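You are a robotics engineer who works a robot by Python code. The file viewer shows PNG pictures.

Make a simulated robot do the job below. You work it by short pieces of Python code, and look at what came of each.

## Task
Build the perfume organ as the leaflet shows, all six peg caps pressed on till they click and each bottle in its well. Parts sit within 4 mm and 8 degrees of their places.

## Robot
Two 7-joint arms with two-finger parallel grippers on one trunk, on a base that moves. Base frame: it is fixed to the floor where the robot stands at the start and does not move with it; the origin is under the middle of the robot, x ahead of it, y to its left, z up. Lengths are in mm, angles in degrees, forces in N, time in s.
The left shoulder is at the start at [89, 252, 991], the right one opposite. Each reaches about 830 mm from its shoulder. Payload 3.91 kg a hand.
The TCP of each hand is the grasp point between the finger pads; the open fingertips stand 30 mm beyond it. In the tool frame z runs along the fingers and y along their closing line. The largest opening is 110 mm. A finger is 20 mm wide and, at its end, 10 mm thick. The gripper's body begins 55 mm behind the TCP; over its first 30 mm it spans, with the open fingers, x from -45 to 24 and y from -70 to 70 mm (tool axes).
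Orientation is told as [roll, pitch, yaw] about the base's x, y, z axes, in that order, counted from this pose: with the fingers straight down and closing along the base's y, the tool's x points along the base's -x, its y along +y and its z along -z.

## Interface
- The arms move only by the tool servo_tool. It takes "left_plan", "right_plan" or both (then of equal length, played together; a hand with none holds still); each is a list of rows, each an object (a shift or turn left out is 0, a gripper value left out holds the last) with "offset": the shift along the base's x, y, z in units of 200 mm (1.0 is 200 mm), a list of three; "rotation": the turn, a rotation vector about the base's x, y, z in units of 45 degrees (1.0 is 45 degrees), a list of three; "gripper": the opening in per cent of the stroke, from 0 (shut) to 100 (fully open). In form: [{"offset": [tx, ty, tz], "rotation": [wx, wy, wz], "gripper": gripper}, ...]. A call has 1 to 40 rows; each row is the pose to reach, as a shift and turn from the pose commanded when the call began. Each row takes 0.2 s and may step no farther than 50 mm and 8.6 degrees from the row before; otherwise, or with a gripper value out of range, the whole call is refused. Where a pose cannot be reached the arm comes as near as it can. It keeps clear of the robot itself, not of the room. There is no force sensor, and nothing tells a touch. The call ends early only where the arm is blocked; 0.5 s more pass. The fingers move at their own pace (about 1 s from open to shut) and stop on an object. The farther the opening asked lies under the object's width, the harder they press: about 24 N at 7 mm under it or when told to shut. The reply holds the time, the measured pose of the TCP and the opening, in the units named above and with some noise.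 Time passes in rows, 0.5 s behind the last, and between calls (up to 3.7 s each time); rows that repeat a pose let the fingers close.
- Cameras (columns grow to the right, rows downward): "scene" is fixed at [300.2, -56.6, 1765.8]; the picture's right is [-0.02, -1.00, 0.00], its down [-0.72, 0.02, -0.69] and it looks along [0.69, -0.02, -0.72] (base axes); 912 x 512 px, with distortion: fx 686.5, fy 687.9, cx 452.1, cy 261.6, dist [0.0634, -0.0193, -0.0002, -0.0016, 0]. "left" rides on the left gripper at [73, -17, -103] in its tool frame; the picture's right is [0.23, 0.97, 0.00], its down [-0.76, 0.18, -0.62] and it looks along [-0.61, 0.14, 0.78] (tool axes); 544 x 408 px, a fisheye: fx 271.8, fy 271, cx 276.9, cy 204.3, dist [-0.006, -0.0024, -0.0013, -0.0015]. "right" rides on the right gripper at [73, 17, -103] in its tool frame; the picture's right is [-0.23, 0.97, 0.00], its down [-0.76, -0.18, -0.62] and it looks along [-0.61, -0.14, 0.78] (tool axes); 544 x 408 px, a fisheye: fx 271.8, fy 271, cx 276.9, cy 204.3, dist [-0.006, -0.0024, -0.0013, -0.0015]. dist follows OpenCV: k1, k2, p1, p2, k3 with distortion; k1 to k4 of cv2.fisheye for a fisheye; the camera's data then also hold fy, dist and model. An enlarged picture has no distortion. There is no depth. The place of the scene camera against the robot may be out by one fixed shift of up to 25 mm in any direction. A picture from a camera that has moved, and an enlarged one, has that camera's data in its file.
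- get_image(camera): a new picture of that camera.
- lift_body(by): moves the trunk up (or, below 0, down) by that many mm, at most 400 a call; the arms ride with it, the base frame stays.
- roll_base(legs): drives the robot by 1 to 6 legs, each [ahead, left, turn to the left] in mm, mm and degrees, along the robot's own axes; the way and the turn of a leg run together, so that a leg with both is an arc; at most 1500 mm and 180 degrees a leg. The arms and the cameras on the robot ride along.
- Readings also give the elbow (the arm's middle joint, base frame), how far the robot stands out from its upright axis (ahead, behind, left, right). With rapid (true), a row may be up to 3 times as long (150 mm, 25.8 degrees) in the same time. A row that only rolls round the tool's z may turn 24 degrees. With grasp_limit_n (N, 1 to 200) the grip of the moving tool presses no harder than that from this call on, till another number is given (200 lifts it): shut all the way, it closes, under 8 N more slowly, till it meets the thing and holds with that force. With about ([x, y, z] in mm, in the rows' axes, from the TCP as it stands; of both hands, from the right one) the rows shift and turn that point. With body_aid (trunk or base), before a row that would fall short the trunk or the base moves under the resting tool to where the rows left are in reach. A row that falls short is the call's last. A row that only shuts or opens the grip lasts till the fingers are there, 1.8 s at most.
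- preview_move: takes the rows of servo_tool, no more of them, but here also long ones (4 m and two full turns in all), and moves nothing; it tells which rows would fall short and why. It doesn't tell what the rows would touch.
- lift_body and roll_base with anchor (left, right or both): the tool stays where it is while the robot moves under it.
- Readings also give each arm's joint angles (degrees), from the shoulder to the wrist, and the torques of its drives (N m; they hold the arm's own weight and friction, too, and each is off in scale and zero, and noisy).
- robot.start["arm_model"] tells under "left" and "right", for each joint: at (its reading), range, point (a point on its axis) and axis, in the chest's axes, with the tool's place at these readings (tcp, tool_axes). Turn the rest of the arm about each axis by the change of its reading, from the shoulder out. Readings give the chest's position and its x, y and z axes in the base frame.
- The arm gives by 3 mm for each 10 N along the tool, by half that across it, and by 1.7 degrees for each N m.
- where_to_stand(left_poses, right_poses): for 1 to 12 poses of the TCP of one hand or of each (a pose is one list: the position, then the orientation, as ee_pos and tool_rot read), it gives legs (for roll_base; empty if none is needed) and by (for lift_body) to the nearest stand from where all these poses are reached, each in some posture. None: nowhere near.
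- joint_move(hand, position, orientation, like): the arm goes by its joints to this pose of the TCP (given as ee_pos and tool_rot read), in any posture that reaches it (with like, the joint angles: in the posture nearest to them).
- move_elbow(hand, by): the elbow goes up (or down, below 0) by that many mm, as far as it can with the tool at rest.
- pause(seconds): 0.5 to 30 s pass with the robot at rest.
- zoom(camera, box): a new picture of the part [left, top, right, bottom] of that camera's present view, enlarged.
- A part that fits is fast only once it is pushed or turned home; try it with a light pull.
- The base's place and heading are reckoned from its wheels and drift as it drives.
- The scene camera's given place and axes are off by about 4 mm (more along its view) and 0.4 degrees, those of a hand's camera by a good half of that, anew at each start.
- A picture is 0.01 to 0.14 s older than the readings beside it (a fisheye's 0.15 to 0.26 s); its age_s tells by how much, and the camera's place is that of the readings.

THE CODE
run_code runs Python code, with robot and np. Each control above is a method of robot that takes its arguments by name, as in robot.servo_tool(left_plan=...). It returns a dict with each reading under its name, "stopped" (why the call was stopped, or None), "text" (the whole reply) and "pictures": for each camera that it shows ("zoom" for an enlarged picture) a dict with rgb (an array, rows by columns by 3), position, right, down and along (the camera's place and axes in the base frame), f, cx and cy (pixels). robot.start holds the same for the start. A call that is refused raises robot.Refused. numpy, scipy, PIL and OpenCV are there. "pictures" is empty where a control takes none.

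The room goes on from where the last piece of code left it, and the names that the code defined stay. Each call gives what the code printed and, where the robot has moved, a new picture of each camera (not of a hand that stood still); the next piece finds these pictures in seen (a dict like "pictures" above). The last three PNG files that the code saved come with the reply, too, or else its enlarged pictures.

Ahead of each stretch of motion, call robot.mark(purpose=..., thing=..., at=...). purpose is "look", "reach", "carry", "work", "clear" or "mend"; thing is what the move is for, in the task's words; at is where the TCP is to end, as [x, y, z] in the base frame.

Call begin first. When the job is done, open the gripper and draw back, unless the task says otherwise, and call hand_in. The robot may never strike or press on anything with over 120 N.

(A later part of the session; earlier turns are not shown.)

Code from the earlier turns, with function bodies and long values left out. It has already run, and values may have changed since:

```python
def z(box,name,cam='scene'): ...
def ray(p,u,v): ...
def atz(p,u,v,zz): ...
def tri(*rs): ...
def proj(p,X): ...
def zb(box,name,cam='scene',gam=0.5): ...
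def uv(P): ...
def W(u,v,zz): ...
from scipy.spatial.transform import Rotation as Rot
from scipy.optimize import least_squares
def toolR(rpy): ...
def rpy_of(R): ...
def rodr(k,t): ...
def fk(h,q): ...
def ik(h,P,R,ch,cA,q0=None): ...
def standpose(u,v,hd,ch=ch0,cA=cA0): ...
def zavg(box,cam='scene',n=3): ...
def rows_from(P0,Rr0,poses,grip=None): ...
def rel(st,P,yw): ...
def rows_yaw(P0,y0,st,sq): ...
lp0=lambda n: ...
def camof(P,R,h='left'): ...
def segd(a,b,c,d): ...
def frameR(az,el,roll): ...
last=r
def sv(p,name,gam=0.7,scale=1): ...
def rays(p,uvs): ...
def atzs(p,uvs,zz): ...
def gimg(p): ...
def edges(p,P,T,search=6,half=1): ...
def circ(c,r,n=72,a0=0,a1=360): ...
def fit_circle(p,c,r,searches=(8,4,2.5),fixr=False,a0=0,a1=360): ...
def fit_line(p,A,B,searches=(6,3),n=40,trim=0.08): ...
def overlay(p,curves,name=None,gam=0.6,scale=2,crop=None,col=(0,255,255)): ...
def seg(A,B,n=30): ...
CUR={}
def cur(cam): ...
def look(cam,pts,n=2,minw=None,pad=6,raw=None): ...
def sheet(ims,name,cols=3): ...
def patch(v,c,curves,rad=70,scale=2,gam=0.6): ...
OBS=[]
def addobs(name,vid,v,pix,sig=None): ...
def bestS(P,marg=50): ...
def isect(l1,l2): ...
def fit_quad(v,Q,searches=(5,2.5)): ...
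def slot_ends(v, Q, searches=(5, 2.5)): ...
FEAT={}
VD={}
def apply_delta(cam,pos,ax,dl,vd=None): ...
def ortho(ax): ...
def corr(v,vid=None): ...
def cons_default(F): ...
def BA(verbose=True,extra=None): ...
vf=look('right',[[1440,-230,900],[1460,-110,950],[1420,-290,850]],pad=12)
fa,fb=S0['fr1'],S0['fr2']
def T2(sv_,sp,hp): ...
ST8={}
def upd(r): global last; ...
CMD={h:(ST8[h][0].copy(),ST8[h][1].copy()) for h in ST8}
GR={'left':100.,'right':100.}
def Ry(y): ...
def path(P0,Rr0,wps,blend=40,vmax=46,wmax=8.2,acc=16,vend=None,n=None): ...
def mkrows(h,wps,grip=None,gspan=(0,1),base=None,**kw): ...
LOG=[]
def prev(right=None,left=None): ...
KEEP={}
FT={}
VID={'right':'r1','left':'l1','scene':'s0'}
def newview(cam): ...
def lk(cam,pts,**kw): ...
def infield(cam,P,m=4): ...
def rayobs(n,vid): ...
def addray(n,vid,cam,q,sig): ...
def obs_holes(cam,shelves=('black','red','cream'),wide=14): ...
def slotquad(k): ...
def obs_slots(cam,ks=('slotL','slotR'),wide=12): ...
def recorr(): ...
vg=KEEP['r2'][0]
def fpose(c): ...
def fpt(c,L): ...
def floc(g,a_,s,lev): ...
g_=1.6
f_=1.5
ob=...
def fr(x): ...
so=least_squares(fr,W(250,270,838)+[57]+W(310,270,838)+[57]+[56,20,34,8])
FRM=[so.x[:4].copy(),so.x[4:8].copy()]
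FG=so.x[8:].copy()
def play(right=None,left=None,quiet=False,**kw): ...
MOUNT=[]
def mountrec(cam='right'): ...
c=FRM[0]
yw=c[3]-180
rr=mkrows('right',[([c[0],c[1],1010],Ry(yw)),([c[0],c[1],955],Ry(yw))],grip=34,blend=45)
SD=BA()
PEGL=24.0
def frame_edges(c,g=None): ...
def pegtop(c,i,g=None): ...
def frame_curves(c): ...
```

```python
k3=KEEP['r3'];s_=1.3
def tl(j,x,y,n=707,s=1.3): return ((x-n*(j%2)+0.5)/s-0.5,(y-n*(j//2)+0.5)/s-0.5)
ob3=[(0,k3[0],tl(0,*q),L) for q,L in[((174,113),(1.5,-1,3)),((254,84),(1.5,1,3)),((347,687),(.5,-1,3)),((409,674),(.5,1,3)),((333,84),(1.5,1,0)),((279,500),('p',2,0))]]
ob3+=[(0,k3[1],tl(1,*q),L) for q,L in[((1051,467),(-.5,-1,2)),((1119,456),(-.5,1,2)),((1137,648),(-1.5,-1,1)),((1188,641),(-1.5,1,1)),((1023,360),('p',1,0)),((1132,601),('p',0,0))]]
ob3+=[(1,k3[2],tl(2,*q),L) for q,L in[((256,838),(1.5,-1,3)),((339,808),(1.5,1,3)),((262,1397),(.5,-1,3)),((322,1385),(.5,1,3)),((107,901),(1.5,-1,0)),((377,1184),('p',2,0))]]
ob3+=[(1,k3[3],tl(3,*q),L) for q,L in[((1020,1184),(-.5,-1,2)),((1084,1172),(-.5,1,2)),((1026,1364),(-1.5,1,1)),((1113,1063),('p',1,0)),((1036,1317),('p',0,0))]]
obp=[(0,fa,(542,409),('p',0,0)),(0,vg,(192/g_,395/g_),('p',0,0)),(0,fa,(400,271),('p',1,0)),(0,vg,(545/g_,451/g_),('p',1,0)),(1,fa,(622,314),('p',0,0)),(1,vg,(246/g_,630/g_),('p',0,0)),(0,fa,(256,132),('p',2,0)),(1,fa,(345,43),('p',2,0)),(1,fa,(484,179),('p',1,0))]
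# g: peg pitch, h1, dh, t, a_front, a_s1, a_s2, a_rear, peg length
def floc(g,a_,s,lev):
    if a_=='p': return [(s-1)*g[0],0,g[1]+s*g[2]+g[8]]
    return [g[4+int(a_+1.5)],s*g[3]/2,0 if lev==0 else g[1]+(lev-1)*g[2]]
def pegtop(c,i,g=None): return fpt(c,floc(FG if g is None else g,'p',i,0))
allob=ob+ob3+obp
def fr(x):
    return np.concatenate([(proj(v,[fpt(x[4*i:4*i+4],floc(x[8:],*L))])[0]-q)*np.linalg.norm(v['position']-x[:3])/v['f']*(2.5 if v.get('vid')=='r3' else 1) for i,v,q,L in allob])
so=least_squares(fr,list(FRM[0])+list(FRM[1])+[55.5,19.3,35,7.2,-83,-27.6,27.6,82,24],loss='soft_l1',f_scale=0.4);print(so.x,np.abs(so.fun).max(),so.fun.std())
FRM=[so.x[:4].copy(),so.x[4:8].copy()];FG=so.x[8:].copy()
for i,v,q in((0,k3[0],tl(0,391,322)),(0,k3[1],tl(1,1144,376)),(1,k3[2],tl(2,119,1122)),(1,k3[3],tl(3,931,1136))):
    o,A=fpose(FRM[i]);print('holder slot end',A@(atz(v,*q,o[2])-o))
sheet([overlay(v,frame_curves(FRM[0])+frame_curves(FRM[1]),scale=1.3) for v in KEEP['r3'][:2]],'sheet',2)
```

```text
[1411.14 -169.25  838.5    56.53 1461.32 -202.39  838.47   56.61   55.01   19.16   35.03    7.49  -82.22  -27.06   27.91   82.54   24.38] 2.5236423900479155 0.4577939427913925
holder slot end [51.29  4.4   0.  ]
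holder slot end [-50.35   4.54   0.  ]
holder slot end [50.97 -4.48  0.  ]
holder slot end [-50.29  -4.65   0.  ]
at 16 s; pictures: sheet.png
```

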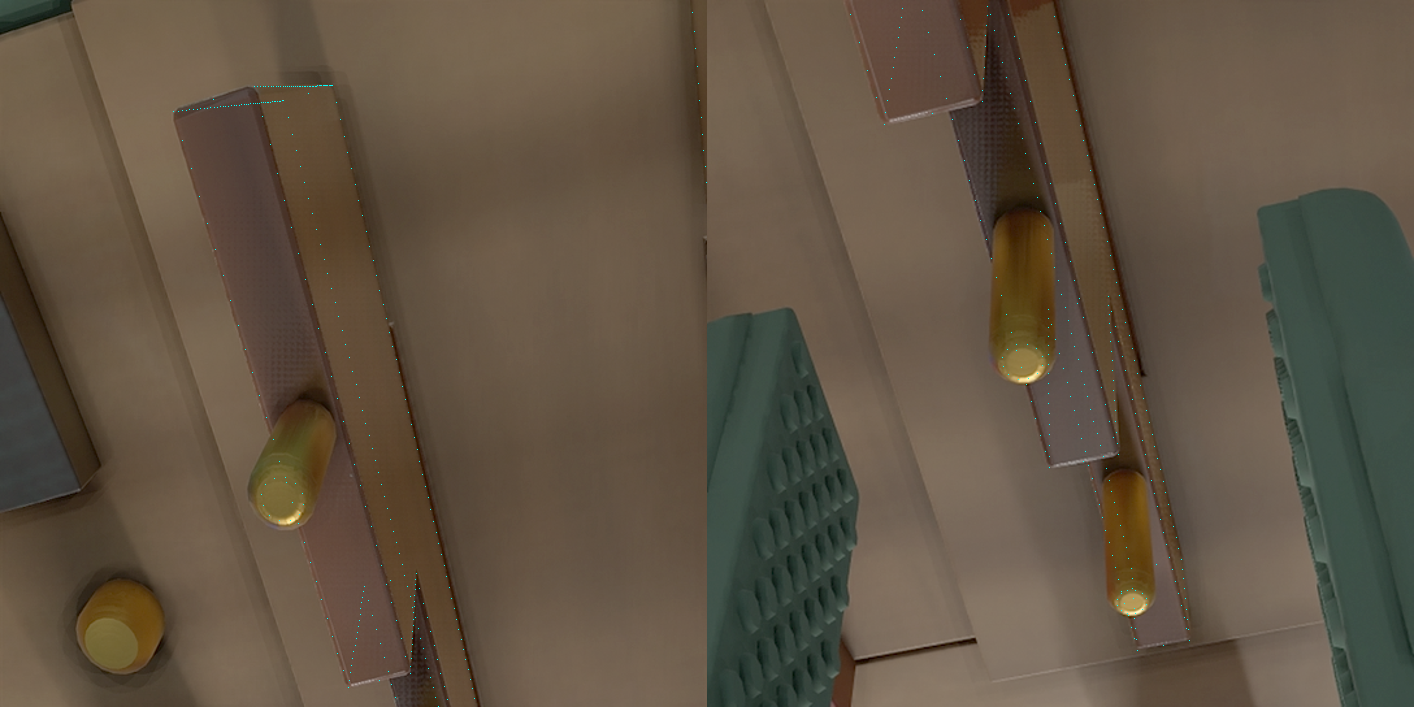

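```python
for h in('right','left'):
    p=robot.start['pictures'][h];P=np.array(robot.start[h+'_ee_pos']);R=toolR(robot.start[h+'_tool_rot'])
    MOUNT.append((h,R.T@(p['position']-P),ortho(np.array([p['right'],p['down'],p['along']]))@R))
P,R=FT['r110pose'];p=KEEP['r1'][0];MOUNT.append(('right',R.T@(p['pos0']-P),p['ax0']@R))
def mount(h='right'):
    L=[m for m in MOUNT if m[0]==h];return np.mean([m[1] for m in L],0),ortho(np.mean([m[2] for m in L],0))
np.set_printoptions(precision=4);print([m[1] for m in MOUNT if m[0]=='right'],mount(),[m[2][0] for m in MOUNT if m[0]=='right']);np.set_printoptions(precision=2)
def toolpose(v,withvd=True):
    """tool pose that belongs to a hand-camera picture, in the adjusted frame"""
    t,A=mount(v['cam']);R=v['ax0'].T@A;P=v['pos0']-R@t
    vd=VD.get(v.get('vid'))
    if withvd and vd is not None:
        Rm=Rot.from_rotvec(np.radians(vd[3:])).as_matrix();P=v['pos0']+vd[:3]+Rm@(P-v['pos0']);R=Rm@R
    return P,R
def intool(v):
    P,R=toolpose(v);w=dict(v);w['position']=R.T@(v['position']-P)
    for k in('right','down','along'):w[k]=R.T@v[k]
    return w
w=intool(k3[1]);print(w['position'])
for q in((790,309),(1258,207),(857,495)): print(atz(w,*tl(1,*q),30))
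for v in FT['r110']: v['vid']='r1';corr(v)
w=intool(FT['r110'][1]);print(atz(w,99,193,30),atz(w,99,338,30))
sv(FT['r110'][0],'a',0.6)
print(toolpose(k3[0])[0],rpy_of(toolpose(k3[0])[1]),ST8['right'][0],CMD['right'][0])
```

```text
[array([  72.7176,   17.0991, -103.0032]), array([  73.5185,   17.4906, -102.256 ]), array([  72.1   ,   15.378 , -101.9733]), array([  72.4324,   15.0052, -100.9737])] (array([  72.6921,   16.2432, -102.0516]), array([[-0.2272,  0.9738,  0.0002],
       [-0.7607, -0.1774, -0.6244],
       [-0.608 , -0.1421,  0.7811]])) [array([-0.2267,  0.974 , -0.0015]), array([-0.2265,  0.974 ,  0.0005]), array([-0.2279,  0.9737,  0.0015]), array([-0.2279,  0.9737,  0.0004])]
[  75.52   16.81 -102.87]
[ 10.17 -19.52  30.  ]
[10.36 18.95 30.  ]
[ -8.58 -19.47  30.  ]
[10.02 54.96 30.  ] [-9.51 54.98 30.  ]
[1415.51 -168.49  954.4 ] [   0.11   -0.16 -123.57] [1413.7 -168.8  954.3] [1412.69 -168.47  955.  ]
at 16 s; pictures: a.png
```

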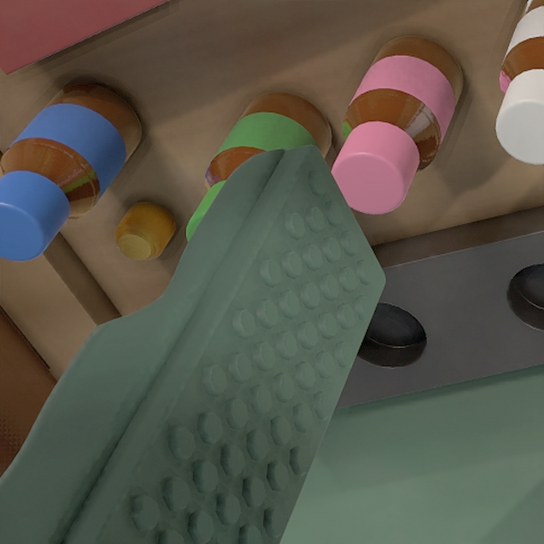

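```python
r=robot.get_image(camera='right');print(r['text'],r.keys());print({k:v for k,v in r['pictures']['right'].items() if k!='rgb'})
print(seen['right']['position'],last['pictures'].keys(),[ (k,v['position']) for k,v in last['pictures'].items()])
w=intool(FT['r110'][0]);print(atz(w,317,146,30),atz(w,386,282,30))
```

```text
taken dict_keys(['stopped', 'text', 'taken', 'pictures'])
{'position': array([1469.1, -116.7, 1056.2]), 'right': array([ 0.69, -0.73,  0.  ]), 'down': array([-0.57, -0.53,  0.63]), 'along': array([-0.45, -0.43, -0.78]), 'f': 271.8, 'cx': 276.9, 'cy': 204.3, 'fy': 271.0, 'dist': array([-0.01, -0.  , -0.  , -0.  ]), 'model': 'fisheye', 'age_s': 0.162}
[1469.1 -116.7 1056.2] dict_keys([]) []
[ 10.07 -55.26  30.  ] [ -9.2 -55.6  30. ]
at 16 s; pictures: none, as the robot has not moved
```

```python
_t,_A=mount('right');MT={'right':(_t+[-0.35,0.2,0],_A),'left':mount('left')}
def mount(h='right'): return MT[h]
def here(withvd=True):
    P,R=toolpose(CUR['right'],withvd);return P,R
TRK=[]
def look_here():
    newview('right');mountrec('right');P,R=here();e=P-CMD['right'][0];er=Rot.from_matrix(R@CMD['right'][1].T).as_rotvec(degrees=True)
    TRK.append((P,e,er));print(VID['right'],'cam-TCP',P,rpy_of(R),'minus CMD',e,er,'minus reading',P-ST8['right'][0]);return P,R
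for v in(KEEP['r1'][0],KEEP['r2'][0],KEEP['r3'][0]): P,R=toolpose(v,False);print(P,rpy_of(R))
print([l[1] for l in LOG if l[0]=='right'])
def hold(rows,n=1,grip=None):
    out=list(rows)
    for i in range(n):
        d=dict(out[-1]) if out else {'offset':[0,0,0],'rotation':[0,0,0]}
        if grip is not None:d['gripper']=float(grip)
        out.append(d)
    return out
c=FRM[0];o,A=fpose(c);G=o+A[0]*0.3+[0,0,52]
corr(CUR['right']);P,R=here();print(P,G)
rr=hold(mkrows('right',[(G+[0,0,25],Ry(c[3]-180)),(G,Ry(c[3]-180))],base=(P,R),blend=15),1,0)
print(len(rr))
r=play(rr)
look_here()
```

```text
[1096.24  -80.6  1090.79] [-0.04 -0.03 54.66]
[1277.67 -156.94 1049.79] [ -0.01   0.05 -34.67]
[1415.48 -168.19  954.26] [   0.13   -0.12 -123.56]
[array([1275.93, -157.79, 1050.  ]), array([1412.69, -168.47,  955.  ])]
[1415.54 -168.08  954.4 ] [1411.31 -169.    890.5 ]
6
right t 18.3 n 6 pos [1409.5 -169.9  890.7] rpy [-0.2, 0.0, -123.5] err [ 1.04 -0.52 -0.4 ] [-0.08  0.16  0.02] open 7.3 q [111.2, 69.5, -106.0, 83.1, -88.1, 73.0, 11.6] chest [728.5, -244.1, 1187.8]
r4 cam-TCP [1413.02 -169.58  890.04] [  -0.24    0.14 -123.41] minus CMD [ 4.56 -0.2  -1.06] [0.06 0.12 0.12] minus reading [ 3.52  0.32 -0.66]
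at 18 s; pictures: scene, right
```

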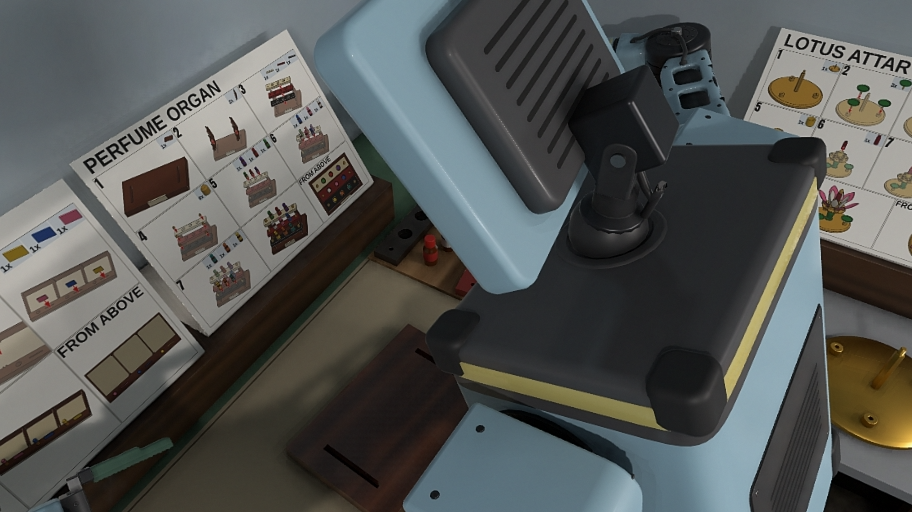

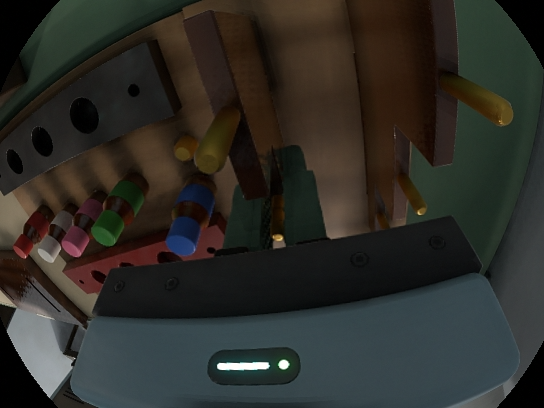

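```python
HR={0:4.12,4:4.12,1:13.68,2:13.68,3:13.68}
obs_holes('right',shelves=('black',),wide=20)
SD=BA();recorr();corr(CUR['right'])
KEEP['r4']=[corr(dict(zavg(b,'right'),cam='right',vid='r4')) for b in ([170,0,290,120],[185,110,295,220],[335,10,465,140],[235,160,325,250])]
sheet([overlay(v,frame_curves(FRM[0])+frame_curves(FRM[1]),scale=1.3) for v in KEEP['r4'][:4]],'sheet',2)
```

```text
black1 ok [0.46 0.14 0.  ] 13.82 0.063 87
black2 ok [ 0.67 -0.02  0.  ] 13.81 0.087 86
black3 ok [0.98 0.04 0.  ] 13.72 0.067 89
black4 ok [1.11 0.05 0.  ] 4.17 0.034 77
cost 19.9 n 250 105
scene [  9.32  23.   -27.13   0.07  -0.    -1.17] +- [1.75 1.85 2.1  0.04 0.05 0.1 ]
right [-0.23 -1.63 -2.32  0.14 -0.11  0.04] +- [0.43 1.04 1.27 0.06 0.08 0.09]
left [-0.87 -0.34  1.34 -0.45  0.    0.17] +- [1.49 1.49 1.55 0.11 0.11 0.13]
r1 [-0.16  0.03  0.33 -0.02  0.05  0.07] max ('slotL_r', np.float64(0.18)) med 0.04
s0 None max ('cream4', np.float64(0.13)) med 0.05
l1 [ 0.06 -0.02 -0.01  0.04  0.01  0.01] max ('slotR_f', np.float64(0.18)) med 0.115
r2 [ 0.03 -0.16 -0.39 -0.03  0.04 -0.03] max ('red2', np.float64(0.06)) med 0.03
r3 [ 0.71  0.11  0.17 -0.    0.03  0.01] max ('red0', np.float64(0.07)) med 0.035
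r4 [-0.61  0.03 -0.09 -0.04 -0.02 -0.06] max ('black2', np.float64(0.06)) med 0.035
at 18 s; pictures: sheet.png
```

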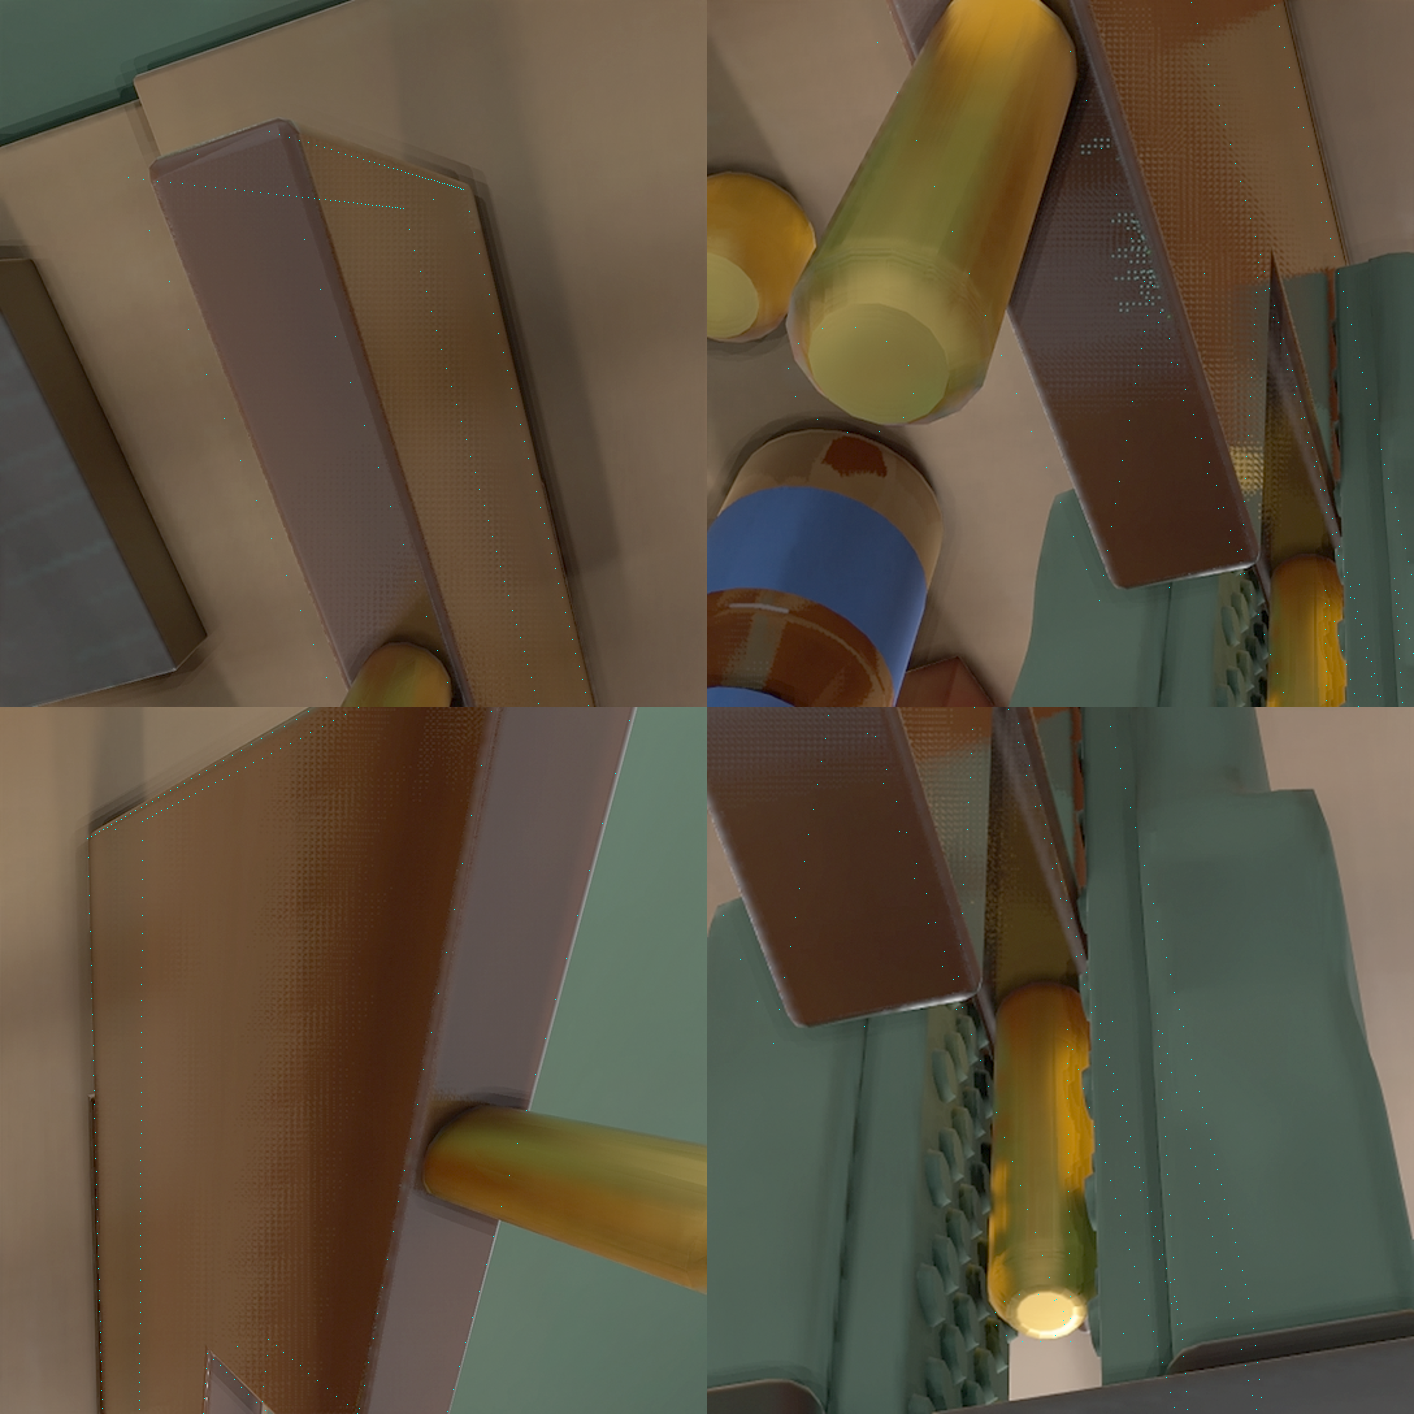

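```python
VSIG=[0.65,0.65,0.65,0.07,0.07,0.07]
SD=BA(False);recorr();corr(CUR['right'])
def slotpose(k):
    r_,f_=FEAT[k+'_r'],FEAT[k+'_f'];dR=FEAT['slotR_r']-FEAT['slotR_f']+FEAT['slotL_r']-FEAT['slotL_f']
    return np.r_[(r_+f_)/2,np.degrees(np.arctan2(dR[1],dR[0]))]
s=slotpose('slotR');print(s,slotpose('slotL'))
P,R=here();print(P)
Y=s[3]-180
rr=mkrows('right',[(P+[0,0,100],R),([s[0]+25,s[1]-15,985],Ry(Y)),([s[0],s[1],960],Ry(Y)),([s[0],s[1],s[2]+25+51.5],Ry(Y))],base=(P,R),blend=[45,40,25],acc=14)
if prev(rr):
    robot.mark(purpose='carry',thing='side frame',at=[float(s[0]),float(s[1]),float(s[2]+51.5)])
    play(rr);look_here();newview('left')
```

```text
[946.52 -43.37 838.94  51.38] [781.71  87.95 838.94  51.38]
[1412.36 -169.53  889.82]
every row is in reach
right t 22.3 n 18 pos [945.1 -43.8 916. ] rpy [0.2, -0.2, -128.5] err [ 2.49 -0.58 -0.73] [-0.23  0.06  0.18] open 7.3 q [112.2, 23.3, -105.1, 126.8, -98.7, 78.1, 107.6] chest [727.5, -244.0, 1189.6]
r5 cam-TCP [946.1  -43.03 916.7 ] [   0.25   -0.17 -128.57] minus CMD [ 3.49  0.19 -0.03] [-0.24  0.01  0.11] minus reading [1.   0.77 0.7 ]
at 22 s; pictures: scene, right
```

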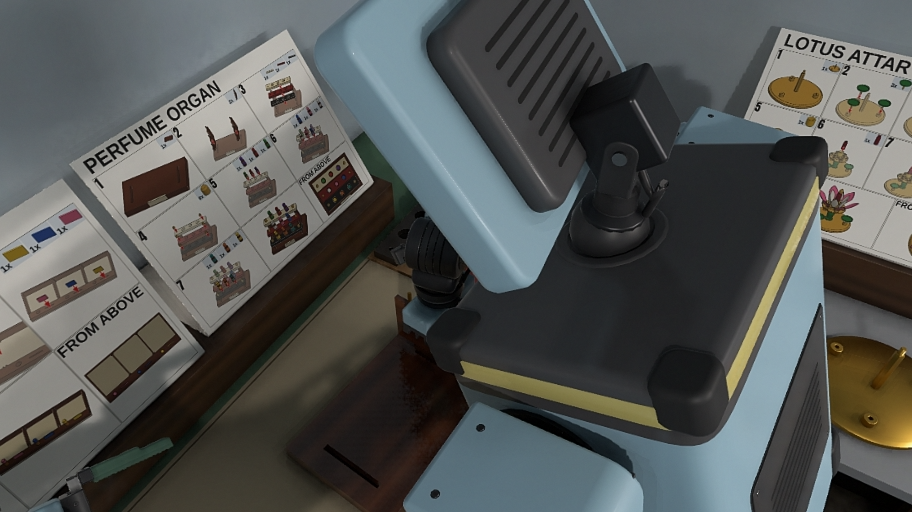

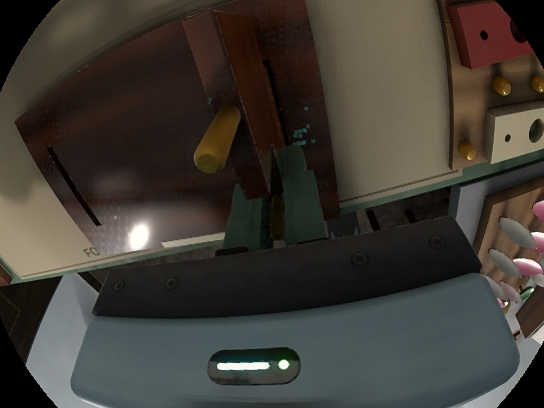

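```python
obs_holes('right',shelves=('red','cream'),wide=12)
pat=obs_slots('right',ks=('slotL',),wide=6)
pat+=obs_slots('left',wide=4)
SD=BA();recorr();corr(CUR['right']);corr(CUR['left'])
P,R=here();print(P,rpy_of(R))
cF=np.r_[P-[0,0,51.5],rpy_of(R)[2]+180]
def quadc(Q): return [seg(Q[i-1],Q[i],60 if i%2==0 else 8) for i in range(4)]
vl=lk('left',[fpt(cF,[a_,0,z_]) for a_ in(-84,84) for z_ in(-25,20)])
vr=lk('right',[fpt(cF,[a_,0,z_]) for a_ in(0,84) for z_ in(-25,0)])
sheet([overlay(v,frame_curves(cF)+quadc(slotquad('slotR')),scale=1.5) for v in(vl,vr)],'sheet',2)
```

```text
red0 ok [ 1.93 -0.03  0.  ] 4.17 0.036 90
cream0 ok [ 1.8  -0.02  0.  ] 4.27 0.057 90
cream1 ok [ 1.78 -0.05  0.  ] 13.87 0.056 90
slotL [ 0.04 -1.13  0.  ] [1.38 0.54 0.  ] [(0.09, 14), (0.11, 60), (0.01, 14), (0.61, 60)] [98.77, 8.81, 99.17, 9.17]
slotL fail
slotR fail
cost 79.5 n 271 111
scene [  8.94  24.5  -26.62   0.02  -0.05  -1.22] +- [1.41 1.43 2.12 0.04 0.05 0.08]
right [-0.1  -0.72 -3.27  0.1  -0.17  0.06] +- [0.39 1.07 1.32 0.05 0.06 0.07]
left [-0.09 -0.29  2.56 -0.34 -0.16  0.22] +- [1.31 1.33 1.52 0.1  0.11 0.12]
r1 [-0.16 -0.    0.56 -0.03  0.09  0.1 ] max ('slotL_f', np.float64(0.39)) med 0.07
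s0 None max ('slotL_r', np.float64(0.5)) med 0.06
l1 [ 0.17 -0.12 -0.15  0.03 -0.01  0.01] max ('slotR_r', np.float64(0.33)) med 0.22500000000000003
r2 [-0.05 -0.02 -0.23 -0.01  0.04 -0.01] max ('cream1', np.float64(0.05)) med 0.03
r3 [0.84 0.07 0.26 0.01 0.01 0.04] max ('black3', np.float64(0.04)) med 0.03
r4 [-0.61  0.01 -0.19 -0.02 -0.02 -0.04] max ('black2', np.float64(0.06)) med 0.03
r5 [-0.15  0.04 -0.2  -0.04  0.09 -0.11] max ('slotL_r', np.float64(0.7)) med 0.15
[945.69 -42.95 916.62] [   0.2    -0.26 -128.67]
at 22 s; pictures: sheet.png
```

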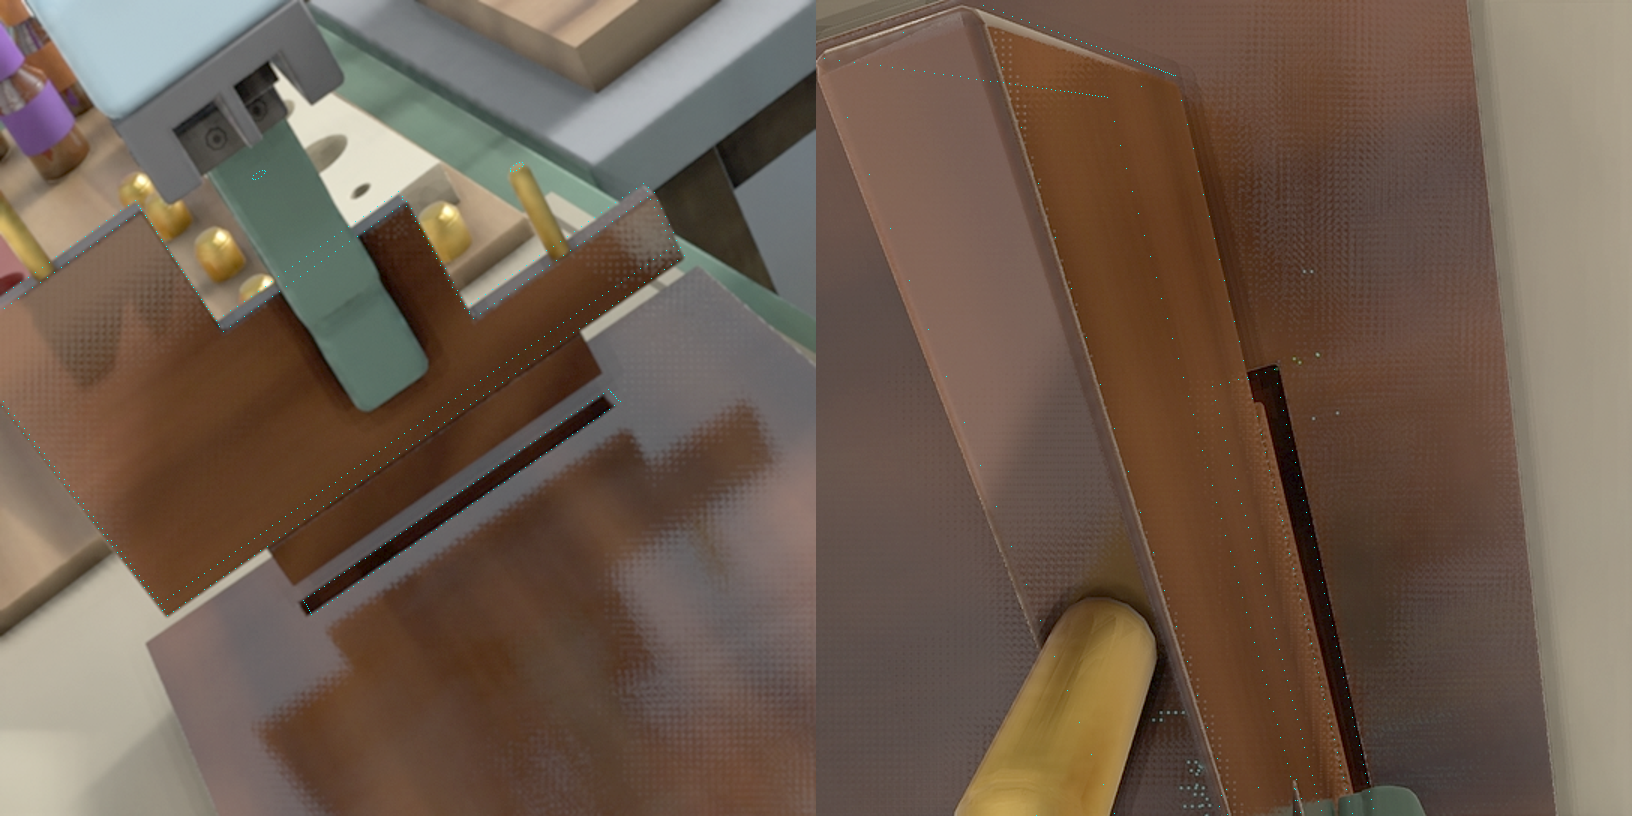

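```python
OBS[:]=[o for o in OBS if not(o[1]=='r5' and o[0].startswith('slot'))]
SD=BA();recorr();corr(CUR['right']);corr(CUR['left'])
va=lk('right',slotquad('slotL'),pad=8);vb=lk('left',slotquad('slotL'),pad=8);vc=lk('left',slotquad('slotR'),pad=8);vd_=lk('right',[FEAT['slotR_r'],FEAT['slotR_r']*.7+FEAT['slotR_f']*.3])
sheet([overlay(v,quadc(slotquad('slotR'))+quadc(slotquad('slotL')),scale=1.3) for v in(va,vb,vc,vd_)],'sheet',2)
```

```text
cost 19.0 n 265 111
scene [ 10.88  23.33 -27.97   0.07  -0.    -1.2 ] +- [1.42 1.47 2.04 0.04 0.04 0.08]
right [-0.36 -1.3  -2.01  0.14 -0.13  0.06] +- [0.39 1.05 1.28 0.05 0.06 0.07]
left [-1.63 -0.69  2.11 -0.45  0.01  0.2 ] +- [1.34 1.33 1.47 0.1  0.11 0.11]
r1 [-0.16 -0.11  0.26 -0.02  0.05  0.07] max ('slotL_r', np.float64(0.18)) med 0.05
s0 None max ('red1', np.float64(0.12)) med 0.05
l1 [ 0.27 -0.06 -0.03  0.03  0.01  0.  ] max ('slotR_f', np.float64(0.18)) med 0.11
r2 [-0.02  0.08 -0.4  -0.01  0.04 -0.03] max ('red2', np.float64(0.06)) med 0.03
r3 [ 0.96  0.13  0.3  -0.01  0.03  0.01] max ('red0', np.float64(0.05)) med 0.035
r4 [-0.48 -0.   -0.08 -0.02 -0.01 -0.06] max ('black2', np.float64(0.06)) med 0.03
r5 [-0.51 -0.03 -0.01 -0.02  0.02  0.01] max ('red0', np.float64(0.02)) med 0.02
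at 22 s; pictures: sheet.png
```

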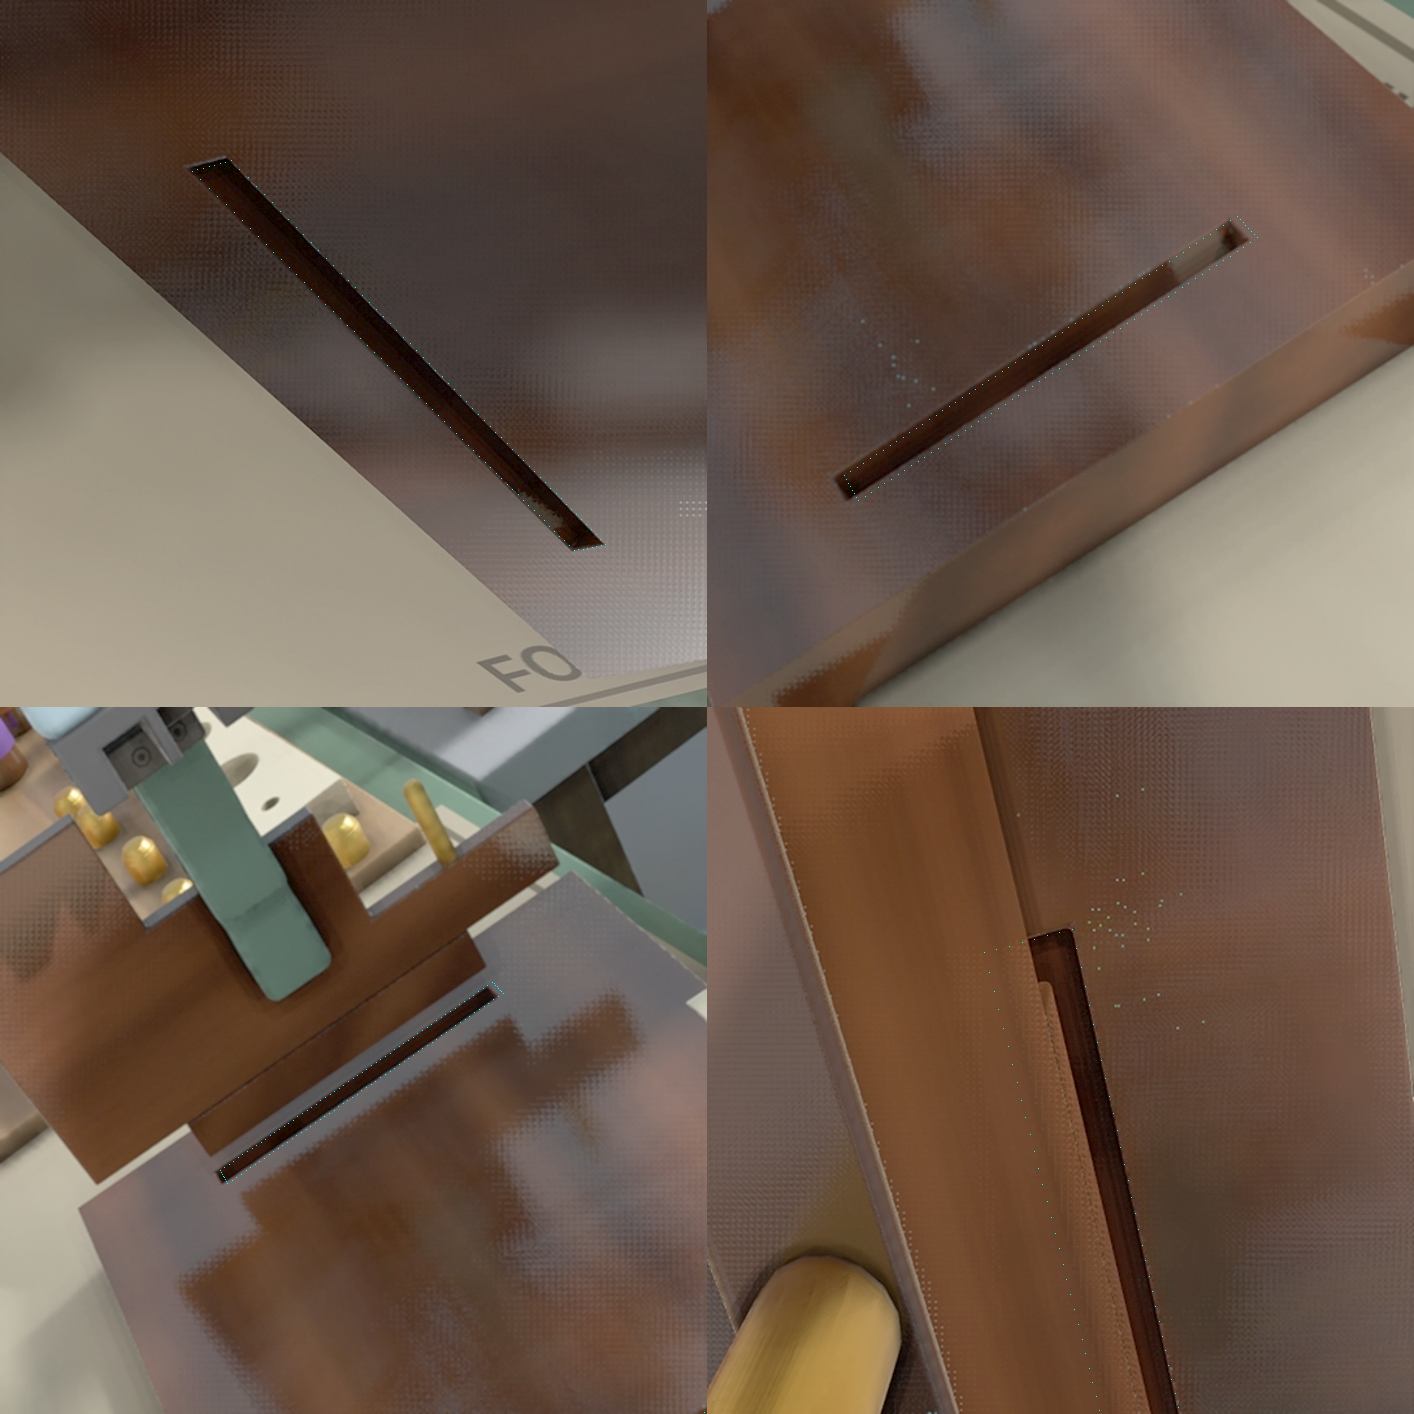

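```python
def segpts(segs,step=2.0,trim=0.8):
    P=[];T=[]
    for A,B in segs:
        A=np.array(A,float);B=np.array(B,float);L=np.linalg.norm(B-A);n=max(6,int(L/step));t=np.linspace(trim/L,1-trim/L,n)[:,None]
        P.append(A+(B-A)*t);T.append(np.tile((B-A)/L,(n,1)))
    return np.vstack(P),np.vstack(T)
def efit(items,x0,sig,searches=(6,4,2.5,2.5),minst=0.05,noise=0.5,verbose=True):
    """items: list of (view, fn) ; fn(x)->(P,T). Robust edge fit with a prior sig round x0."""
    x0=np.array(x0,float);x=x0.copy();sig=np.array(sig,float)
    for s in searches:
        D=[]
        for v,fn in items:
            P,T=fn(x);e,n,st,ok=edges(v,P,T,s*v.get('ss',1),2);ok&=st>minst;D.append((v,fn,e[ok],n[ok],ok,np.sqrt(np.minimum(st[ok],0.4)/0.4)))
        def f(x):
            return np.concatenate([np.sum((proj(v,fn(x)[0][ok])-e)*n,1)*w/noise for v,fn,e,n,ok,w in D if ok.any()]+[(x-x0)/sig])
        so=least_squares(f,x,loss='cauchy',f_scale=max(1.5,s/2),x_scale=sig,max_nfev=25);x=so.x
    sd=np.sqrt(np.diag(np.linalg.pinv(so.jac.T@so.jac)))
    if verbose: print('efit',x,'+-',sd,'n',[int(d[4].sum()) for d in D],'med px',round(float(np.median(np.abs(so.fun)))*noise,2))
    return x
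def rigid(x,c):
    Rm=Rot.from_rotvec(np.radians(x[3:6])).as_matrix();return lambda P,T:((P-c)@Rm.T+c+x[:3],T@Rm.T)
def quadsegs(Q): return [(Q[i-1],Q[i]) for i in range(4)]
LREF=[o for o in OBS if o[1]=='l1'][0]
LFIX=np.zeros(6)
def lkL(pts,**kw):
    p=CUR['left'];p['pos0']=LREF[3];p['ax0']=ortho(LREF[4]);p['vid']='lx';VD['lx']=VD['l1']+LFIX;corr(p)
    v=look('left',pts,**kw);v['pos0']=LREF[3];v['ax0']=ortho(LREF[4]);v['vid']='lx';return corr(v)
def fixleft(views,PT,searches=(8,5,3,2.5),sig=(0.4,0.4,0.4,0.06,0.06,0.06)):
    global LFIX
    c=views[0]['position'].copy()
    x=efit([(v,lambda x:rigid(x,c)(*PT)) for v in views],np.zeros(6),sig,searches)
    LFIX=LFIX-x;VD['lx']=VD['l1']+LFIX
    for v in views: corr(v)
    corr(CUR['left']);print('LFIX',LFIX)
def slotPT(ks=('slotL','slotR')): return segpts([s for k in ks for s in quadsegs(slotquad(k))])
vb=lkL(slotquad('slotL'),pad=8);vc=lkL([fpt(cF,[a_,0,z_]) for a_ in(-84,84) for z_ in(-25,20)])
fixleft([vb,vc],slotPT())
P,R=here();cF=np.r_[P-[0,0,51.5],rpy_of(R)[2]+180];o,A=fpose(cF)
def onplane(v,q,o,n):
    p0,dd=ray(v,*q);return p0+dd*((o-p0)@n)/(dd@n)
sv(vc,'a',0.6,2)
print(cF)
```

```text
efit [ 0.59 -0.22  1.86  0.3   0.1   0.11] +- [0.25 0.27 0.5  0.04 0.04 0.03] n [112, 112] med px 0.34
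LFIX [-0.59  0.22 -1.86 -0.3  -0.1  -0.11]
[945.56 -43.11 865.22  51.44]
at 22 s; pictures: a.png
```

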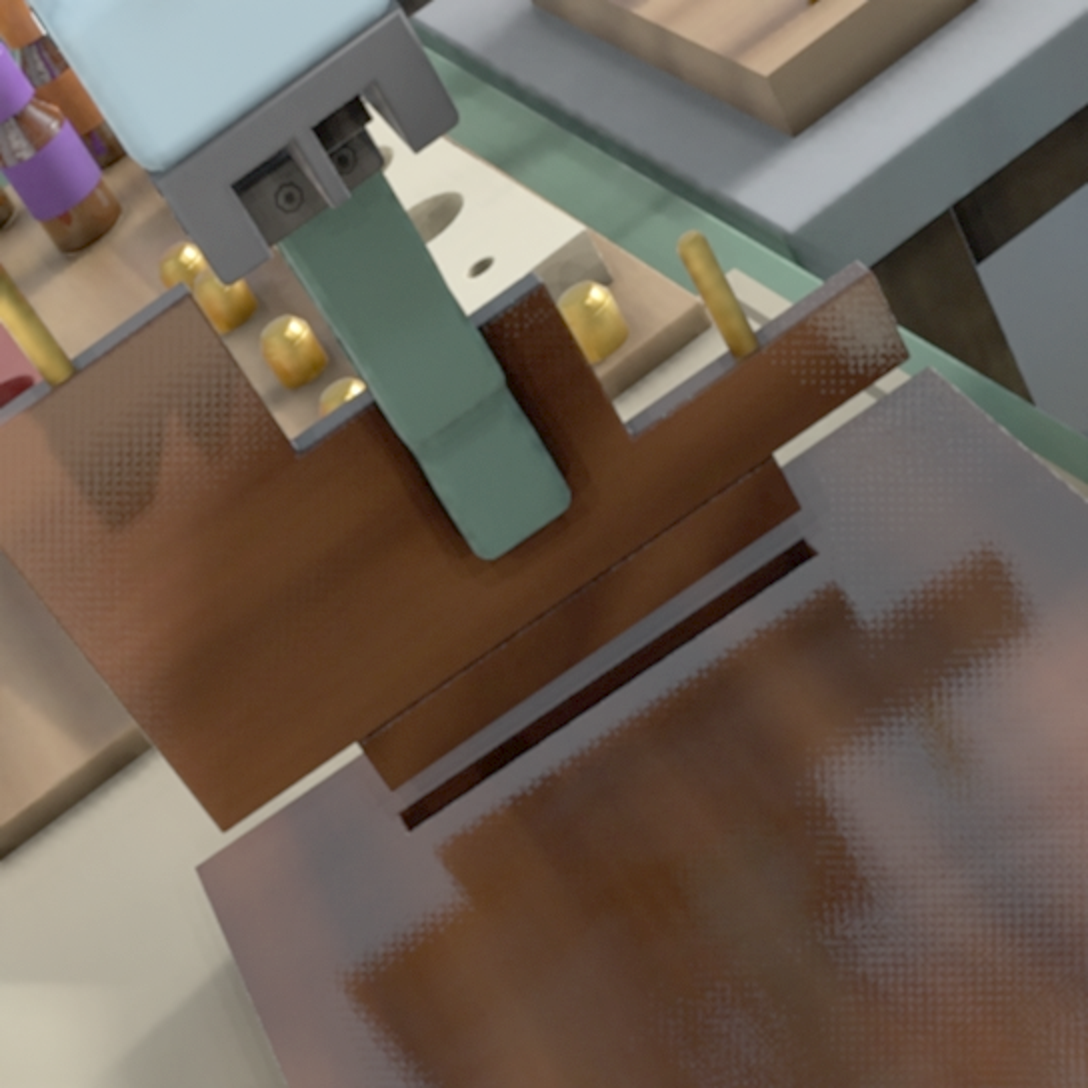

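```python
def lkL(pts,**kw): return lk('left',pts,**kw)
def fixview(views,PT,searches=(10,6,3,2.5),sig=(0.65,0.65,0.65,0.07,0.07,0.07)):
    vid=views[0]['vid'];c=views[0]['position'].copy()
    x=efit([(v,lambda x:rigid(x,c)(*PT)) for v in views],np.zeros(6),sig,searches)
    VD[vid]=VD.get(vid,np.zeros(6))-x
    for v in views: corr(v)
    corr(CUR[views[0]['cam']])
newview('left')
vb=lkL(slotquad('slotL'),pad=8);vc=lkL([fpt(cF,[a_,0,z_]) for a_ in(-84,84) for z_ in(-25,20)])
fixview([vb,vc],slotPT())
o,A=fpose(cF);oL=o-A[1]*3.75
for q in[(223,832),(360,741),(396,792),(802,507),(773,456),(910,356)]: print(A@(onplane(vc,(q[0]/2,q[1]/2),oL,A[1])-o))
def fsegs(kind,tl_=49.6,td=14.5):
    g=FG;t=g[3]/2;a0,a1,a2,a3=g[4:8]-0.25;h1=g[1];h2=h1+g[2];h3=h2+g[2]
    if kind=='left':  # -u face silhouettes
        L=[((a3,0),(tl_,0)),((tl_,0),(tl_,-td)),((tl_,-td),(-tl_,-td)),((-tl_,-td),(-tl_,0)),((-tl_,0),(a0,0)),((a0,0),(a0,h1)),((a3,0),(a3,40)),((a1,h1),(a1,h2)),((a2,h2),(a2,h3))]
        return [((p[0],-t,p[1]),(q[0],-t,q[1])) for p,q in L]
    if kind=='right':
        return [((a3,t,0),(tl_+3,t,0)),((tl_,t,-td),(-5,t,-td)),((a3,-t,h3),(64,-t,h3)),((a3,t,5),(a3,t,h3-5))]
def fPT(c,kind,x):
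    o,A=fpose(c);P,T=segpts(fsegs(kind),trim=1.5);P1,_=segpts(fsegs(kind),trim=1.5)
    P=P.copy();tab=(P[:,2]<-0.01)
    P[tab,0]*=x[6]/49.6;P[tab,2]*=x[7]/14.5
    return rigid(x,o)(o+P@A,T@A)
vr=lk('right',[fpt(cF,[a_,0,z_]) for a_ in(0,84) for z_ in(-25,0)]+[fpt(cF,[84,-4,90])]);vr['ss']=1.5
x=efit([(vc,lambda x:fPT(cF,'left',x)),(vr,lambda x:fPT(cF,'right',x))],[0,0,0,0,0,0,49.6,14.5],[1,1,1,.3,.3,.3,1,2],searches=(6,4,3,2))
sheet([overlay(vc,[fPT(cF,'left',x)[0]]+quadc(slotquad('slotR')),scale=1.5),overlay(vr,[fPT(cF,'right',x)[0]]+quadc(slotquad('slotR')),scale=1.5)],'sheet',2)
s=slotpose('slotR');so_,As=fpose(s)
def tabreport(c,x,s):
    o,A=fpose(c);so_,As=fpose(s)
    Pt=rigid(x,o)(o+np.array([[x[6],0,-x[7]],[-x[6],0,-x[7]],[0,0,0]])@A,np.zeros((3,3)))[0];L=(Pt-so_)@As.T
    print('tab rear/front/origin in slot axes (along, across, up)',L.round(2).tolist());return L
tabreport(cF,x,s);print(np.linalg.norm(FEAT['slotR_r']-FEAT['slotR_f']))
```

```text
efit [ 1.27 -0.65  2.85  0.49 -0.04 -0.07] +- [0.26 0.28 0.43 0.04 0.03 0.03] n [112, 112] med px 0.34
[81.41 -3.75 -2.92]
[48.72 -3.75 -3.44]
[ 48.68  -3.75 -17.15]
[-49.66  -3.75 -15.76]
[-49.24  -3.75  -3.12]
[-81.56  -3.75  -2.06]
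efit [-0.63 -0.31 -1.29 -0.62 -0.31 -0.09 49.91 13.71] +- [0.03 0.02 0.04 0.03 0.02 0.04 0.06 0.05] n [157, 81] med px 0.15
tab rear/front/origin in slot axes (along, across, up) [[48.32, -1.72, 10.51], [-51.5, -1.69, 11.01], [-1.52, -1.85, 24.47]]
100.96911691153305
at 22 s; pictures: sheet.png
```

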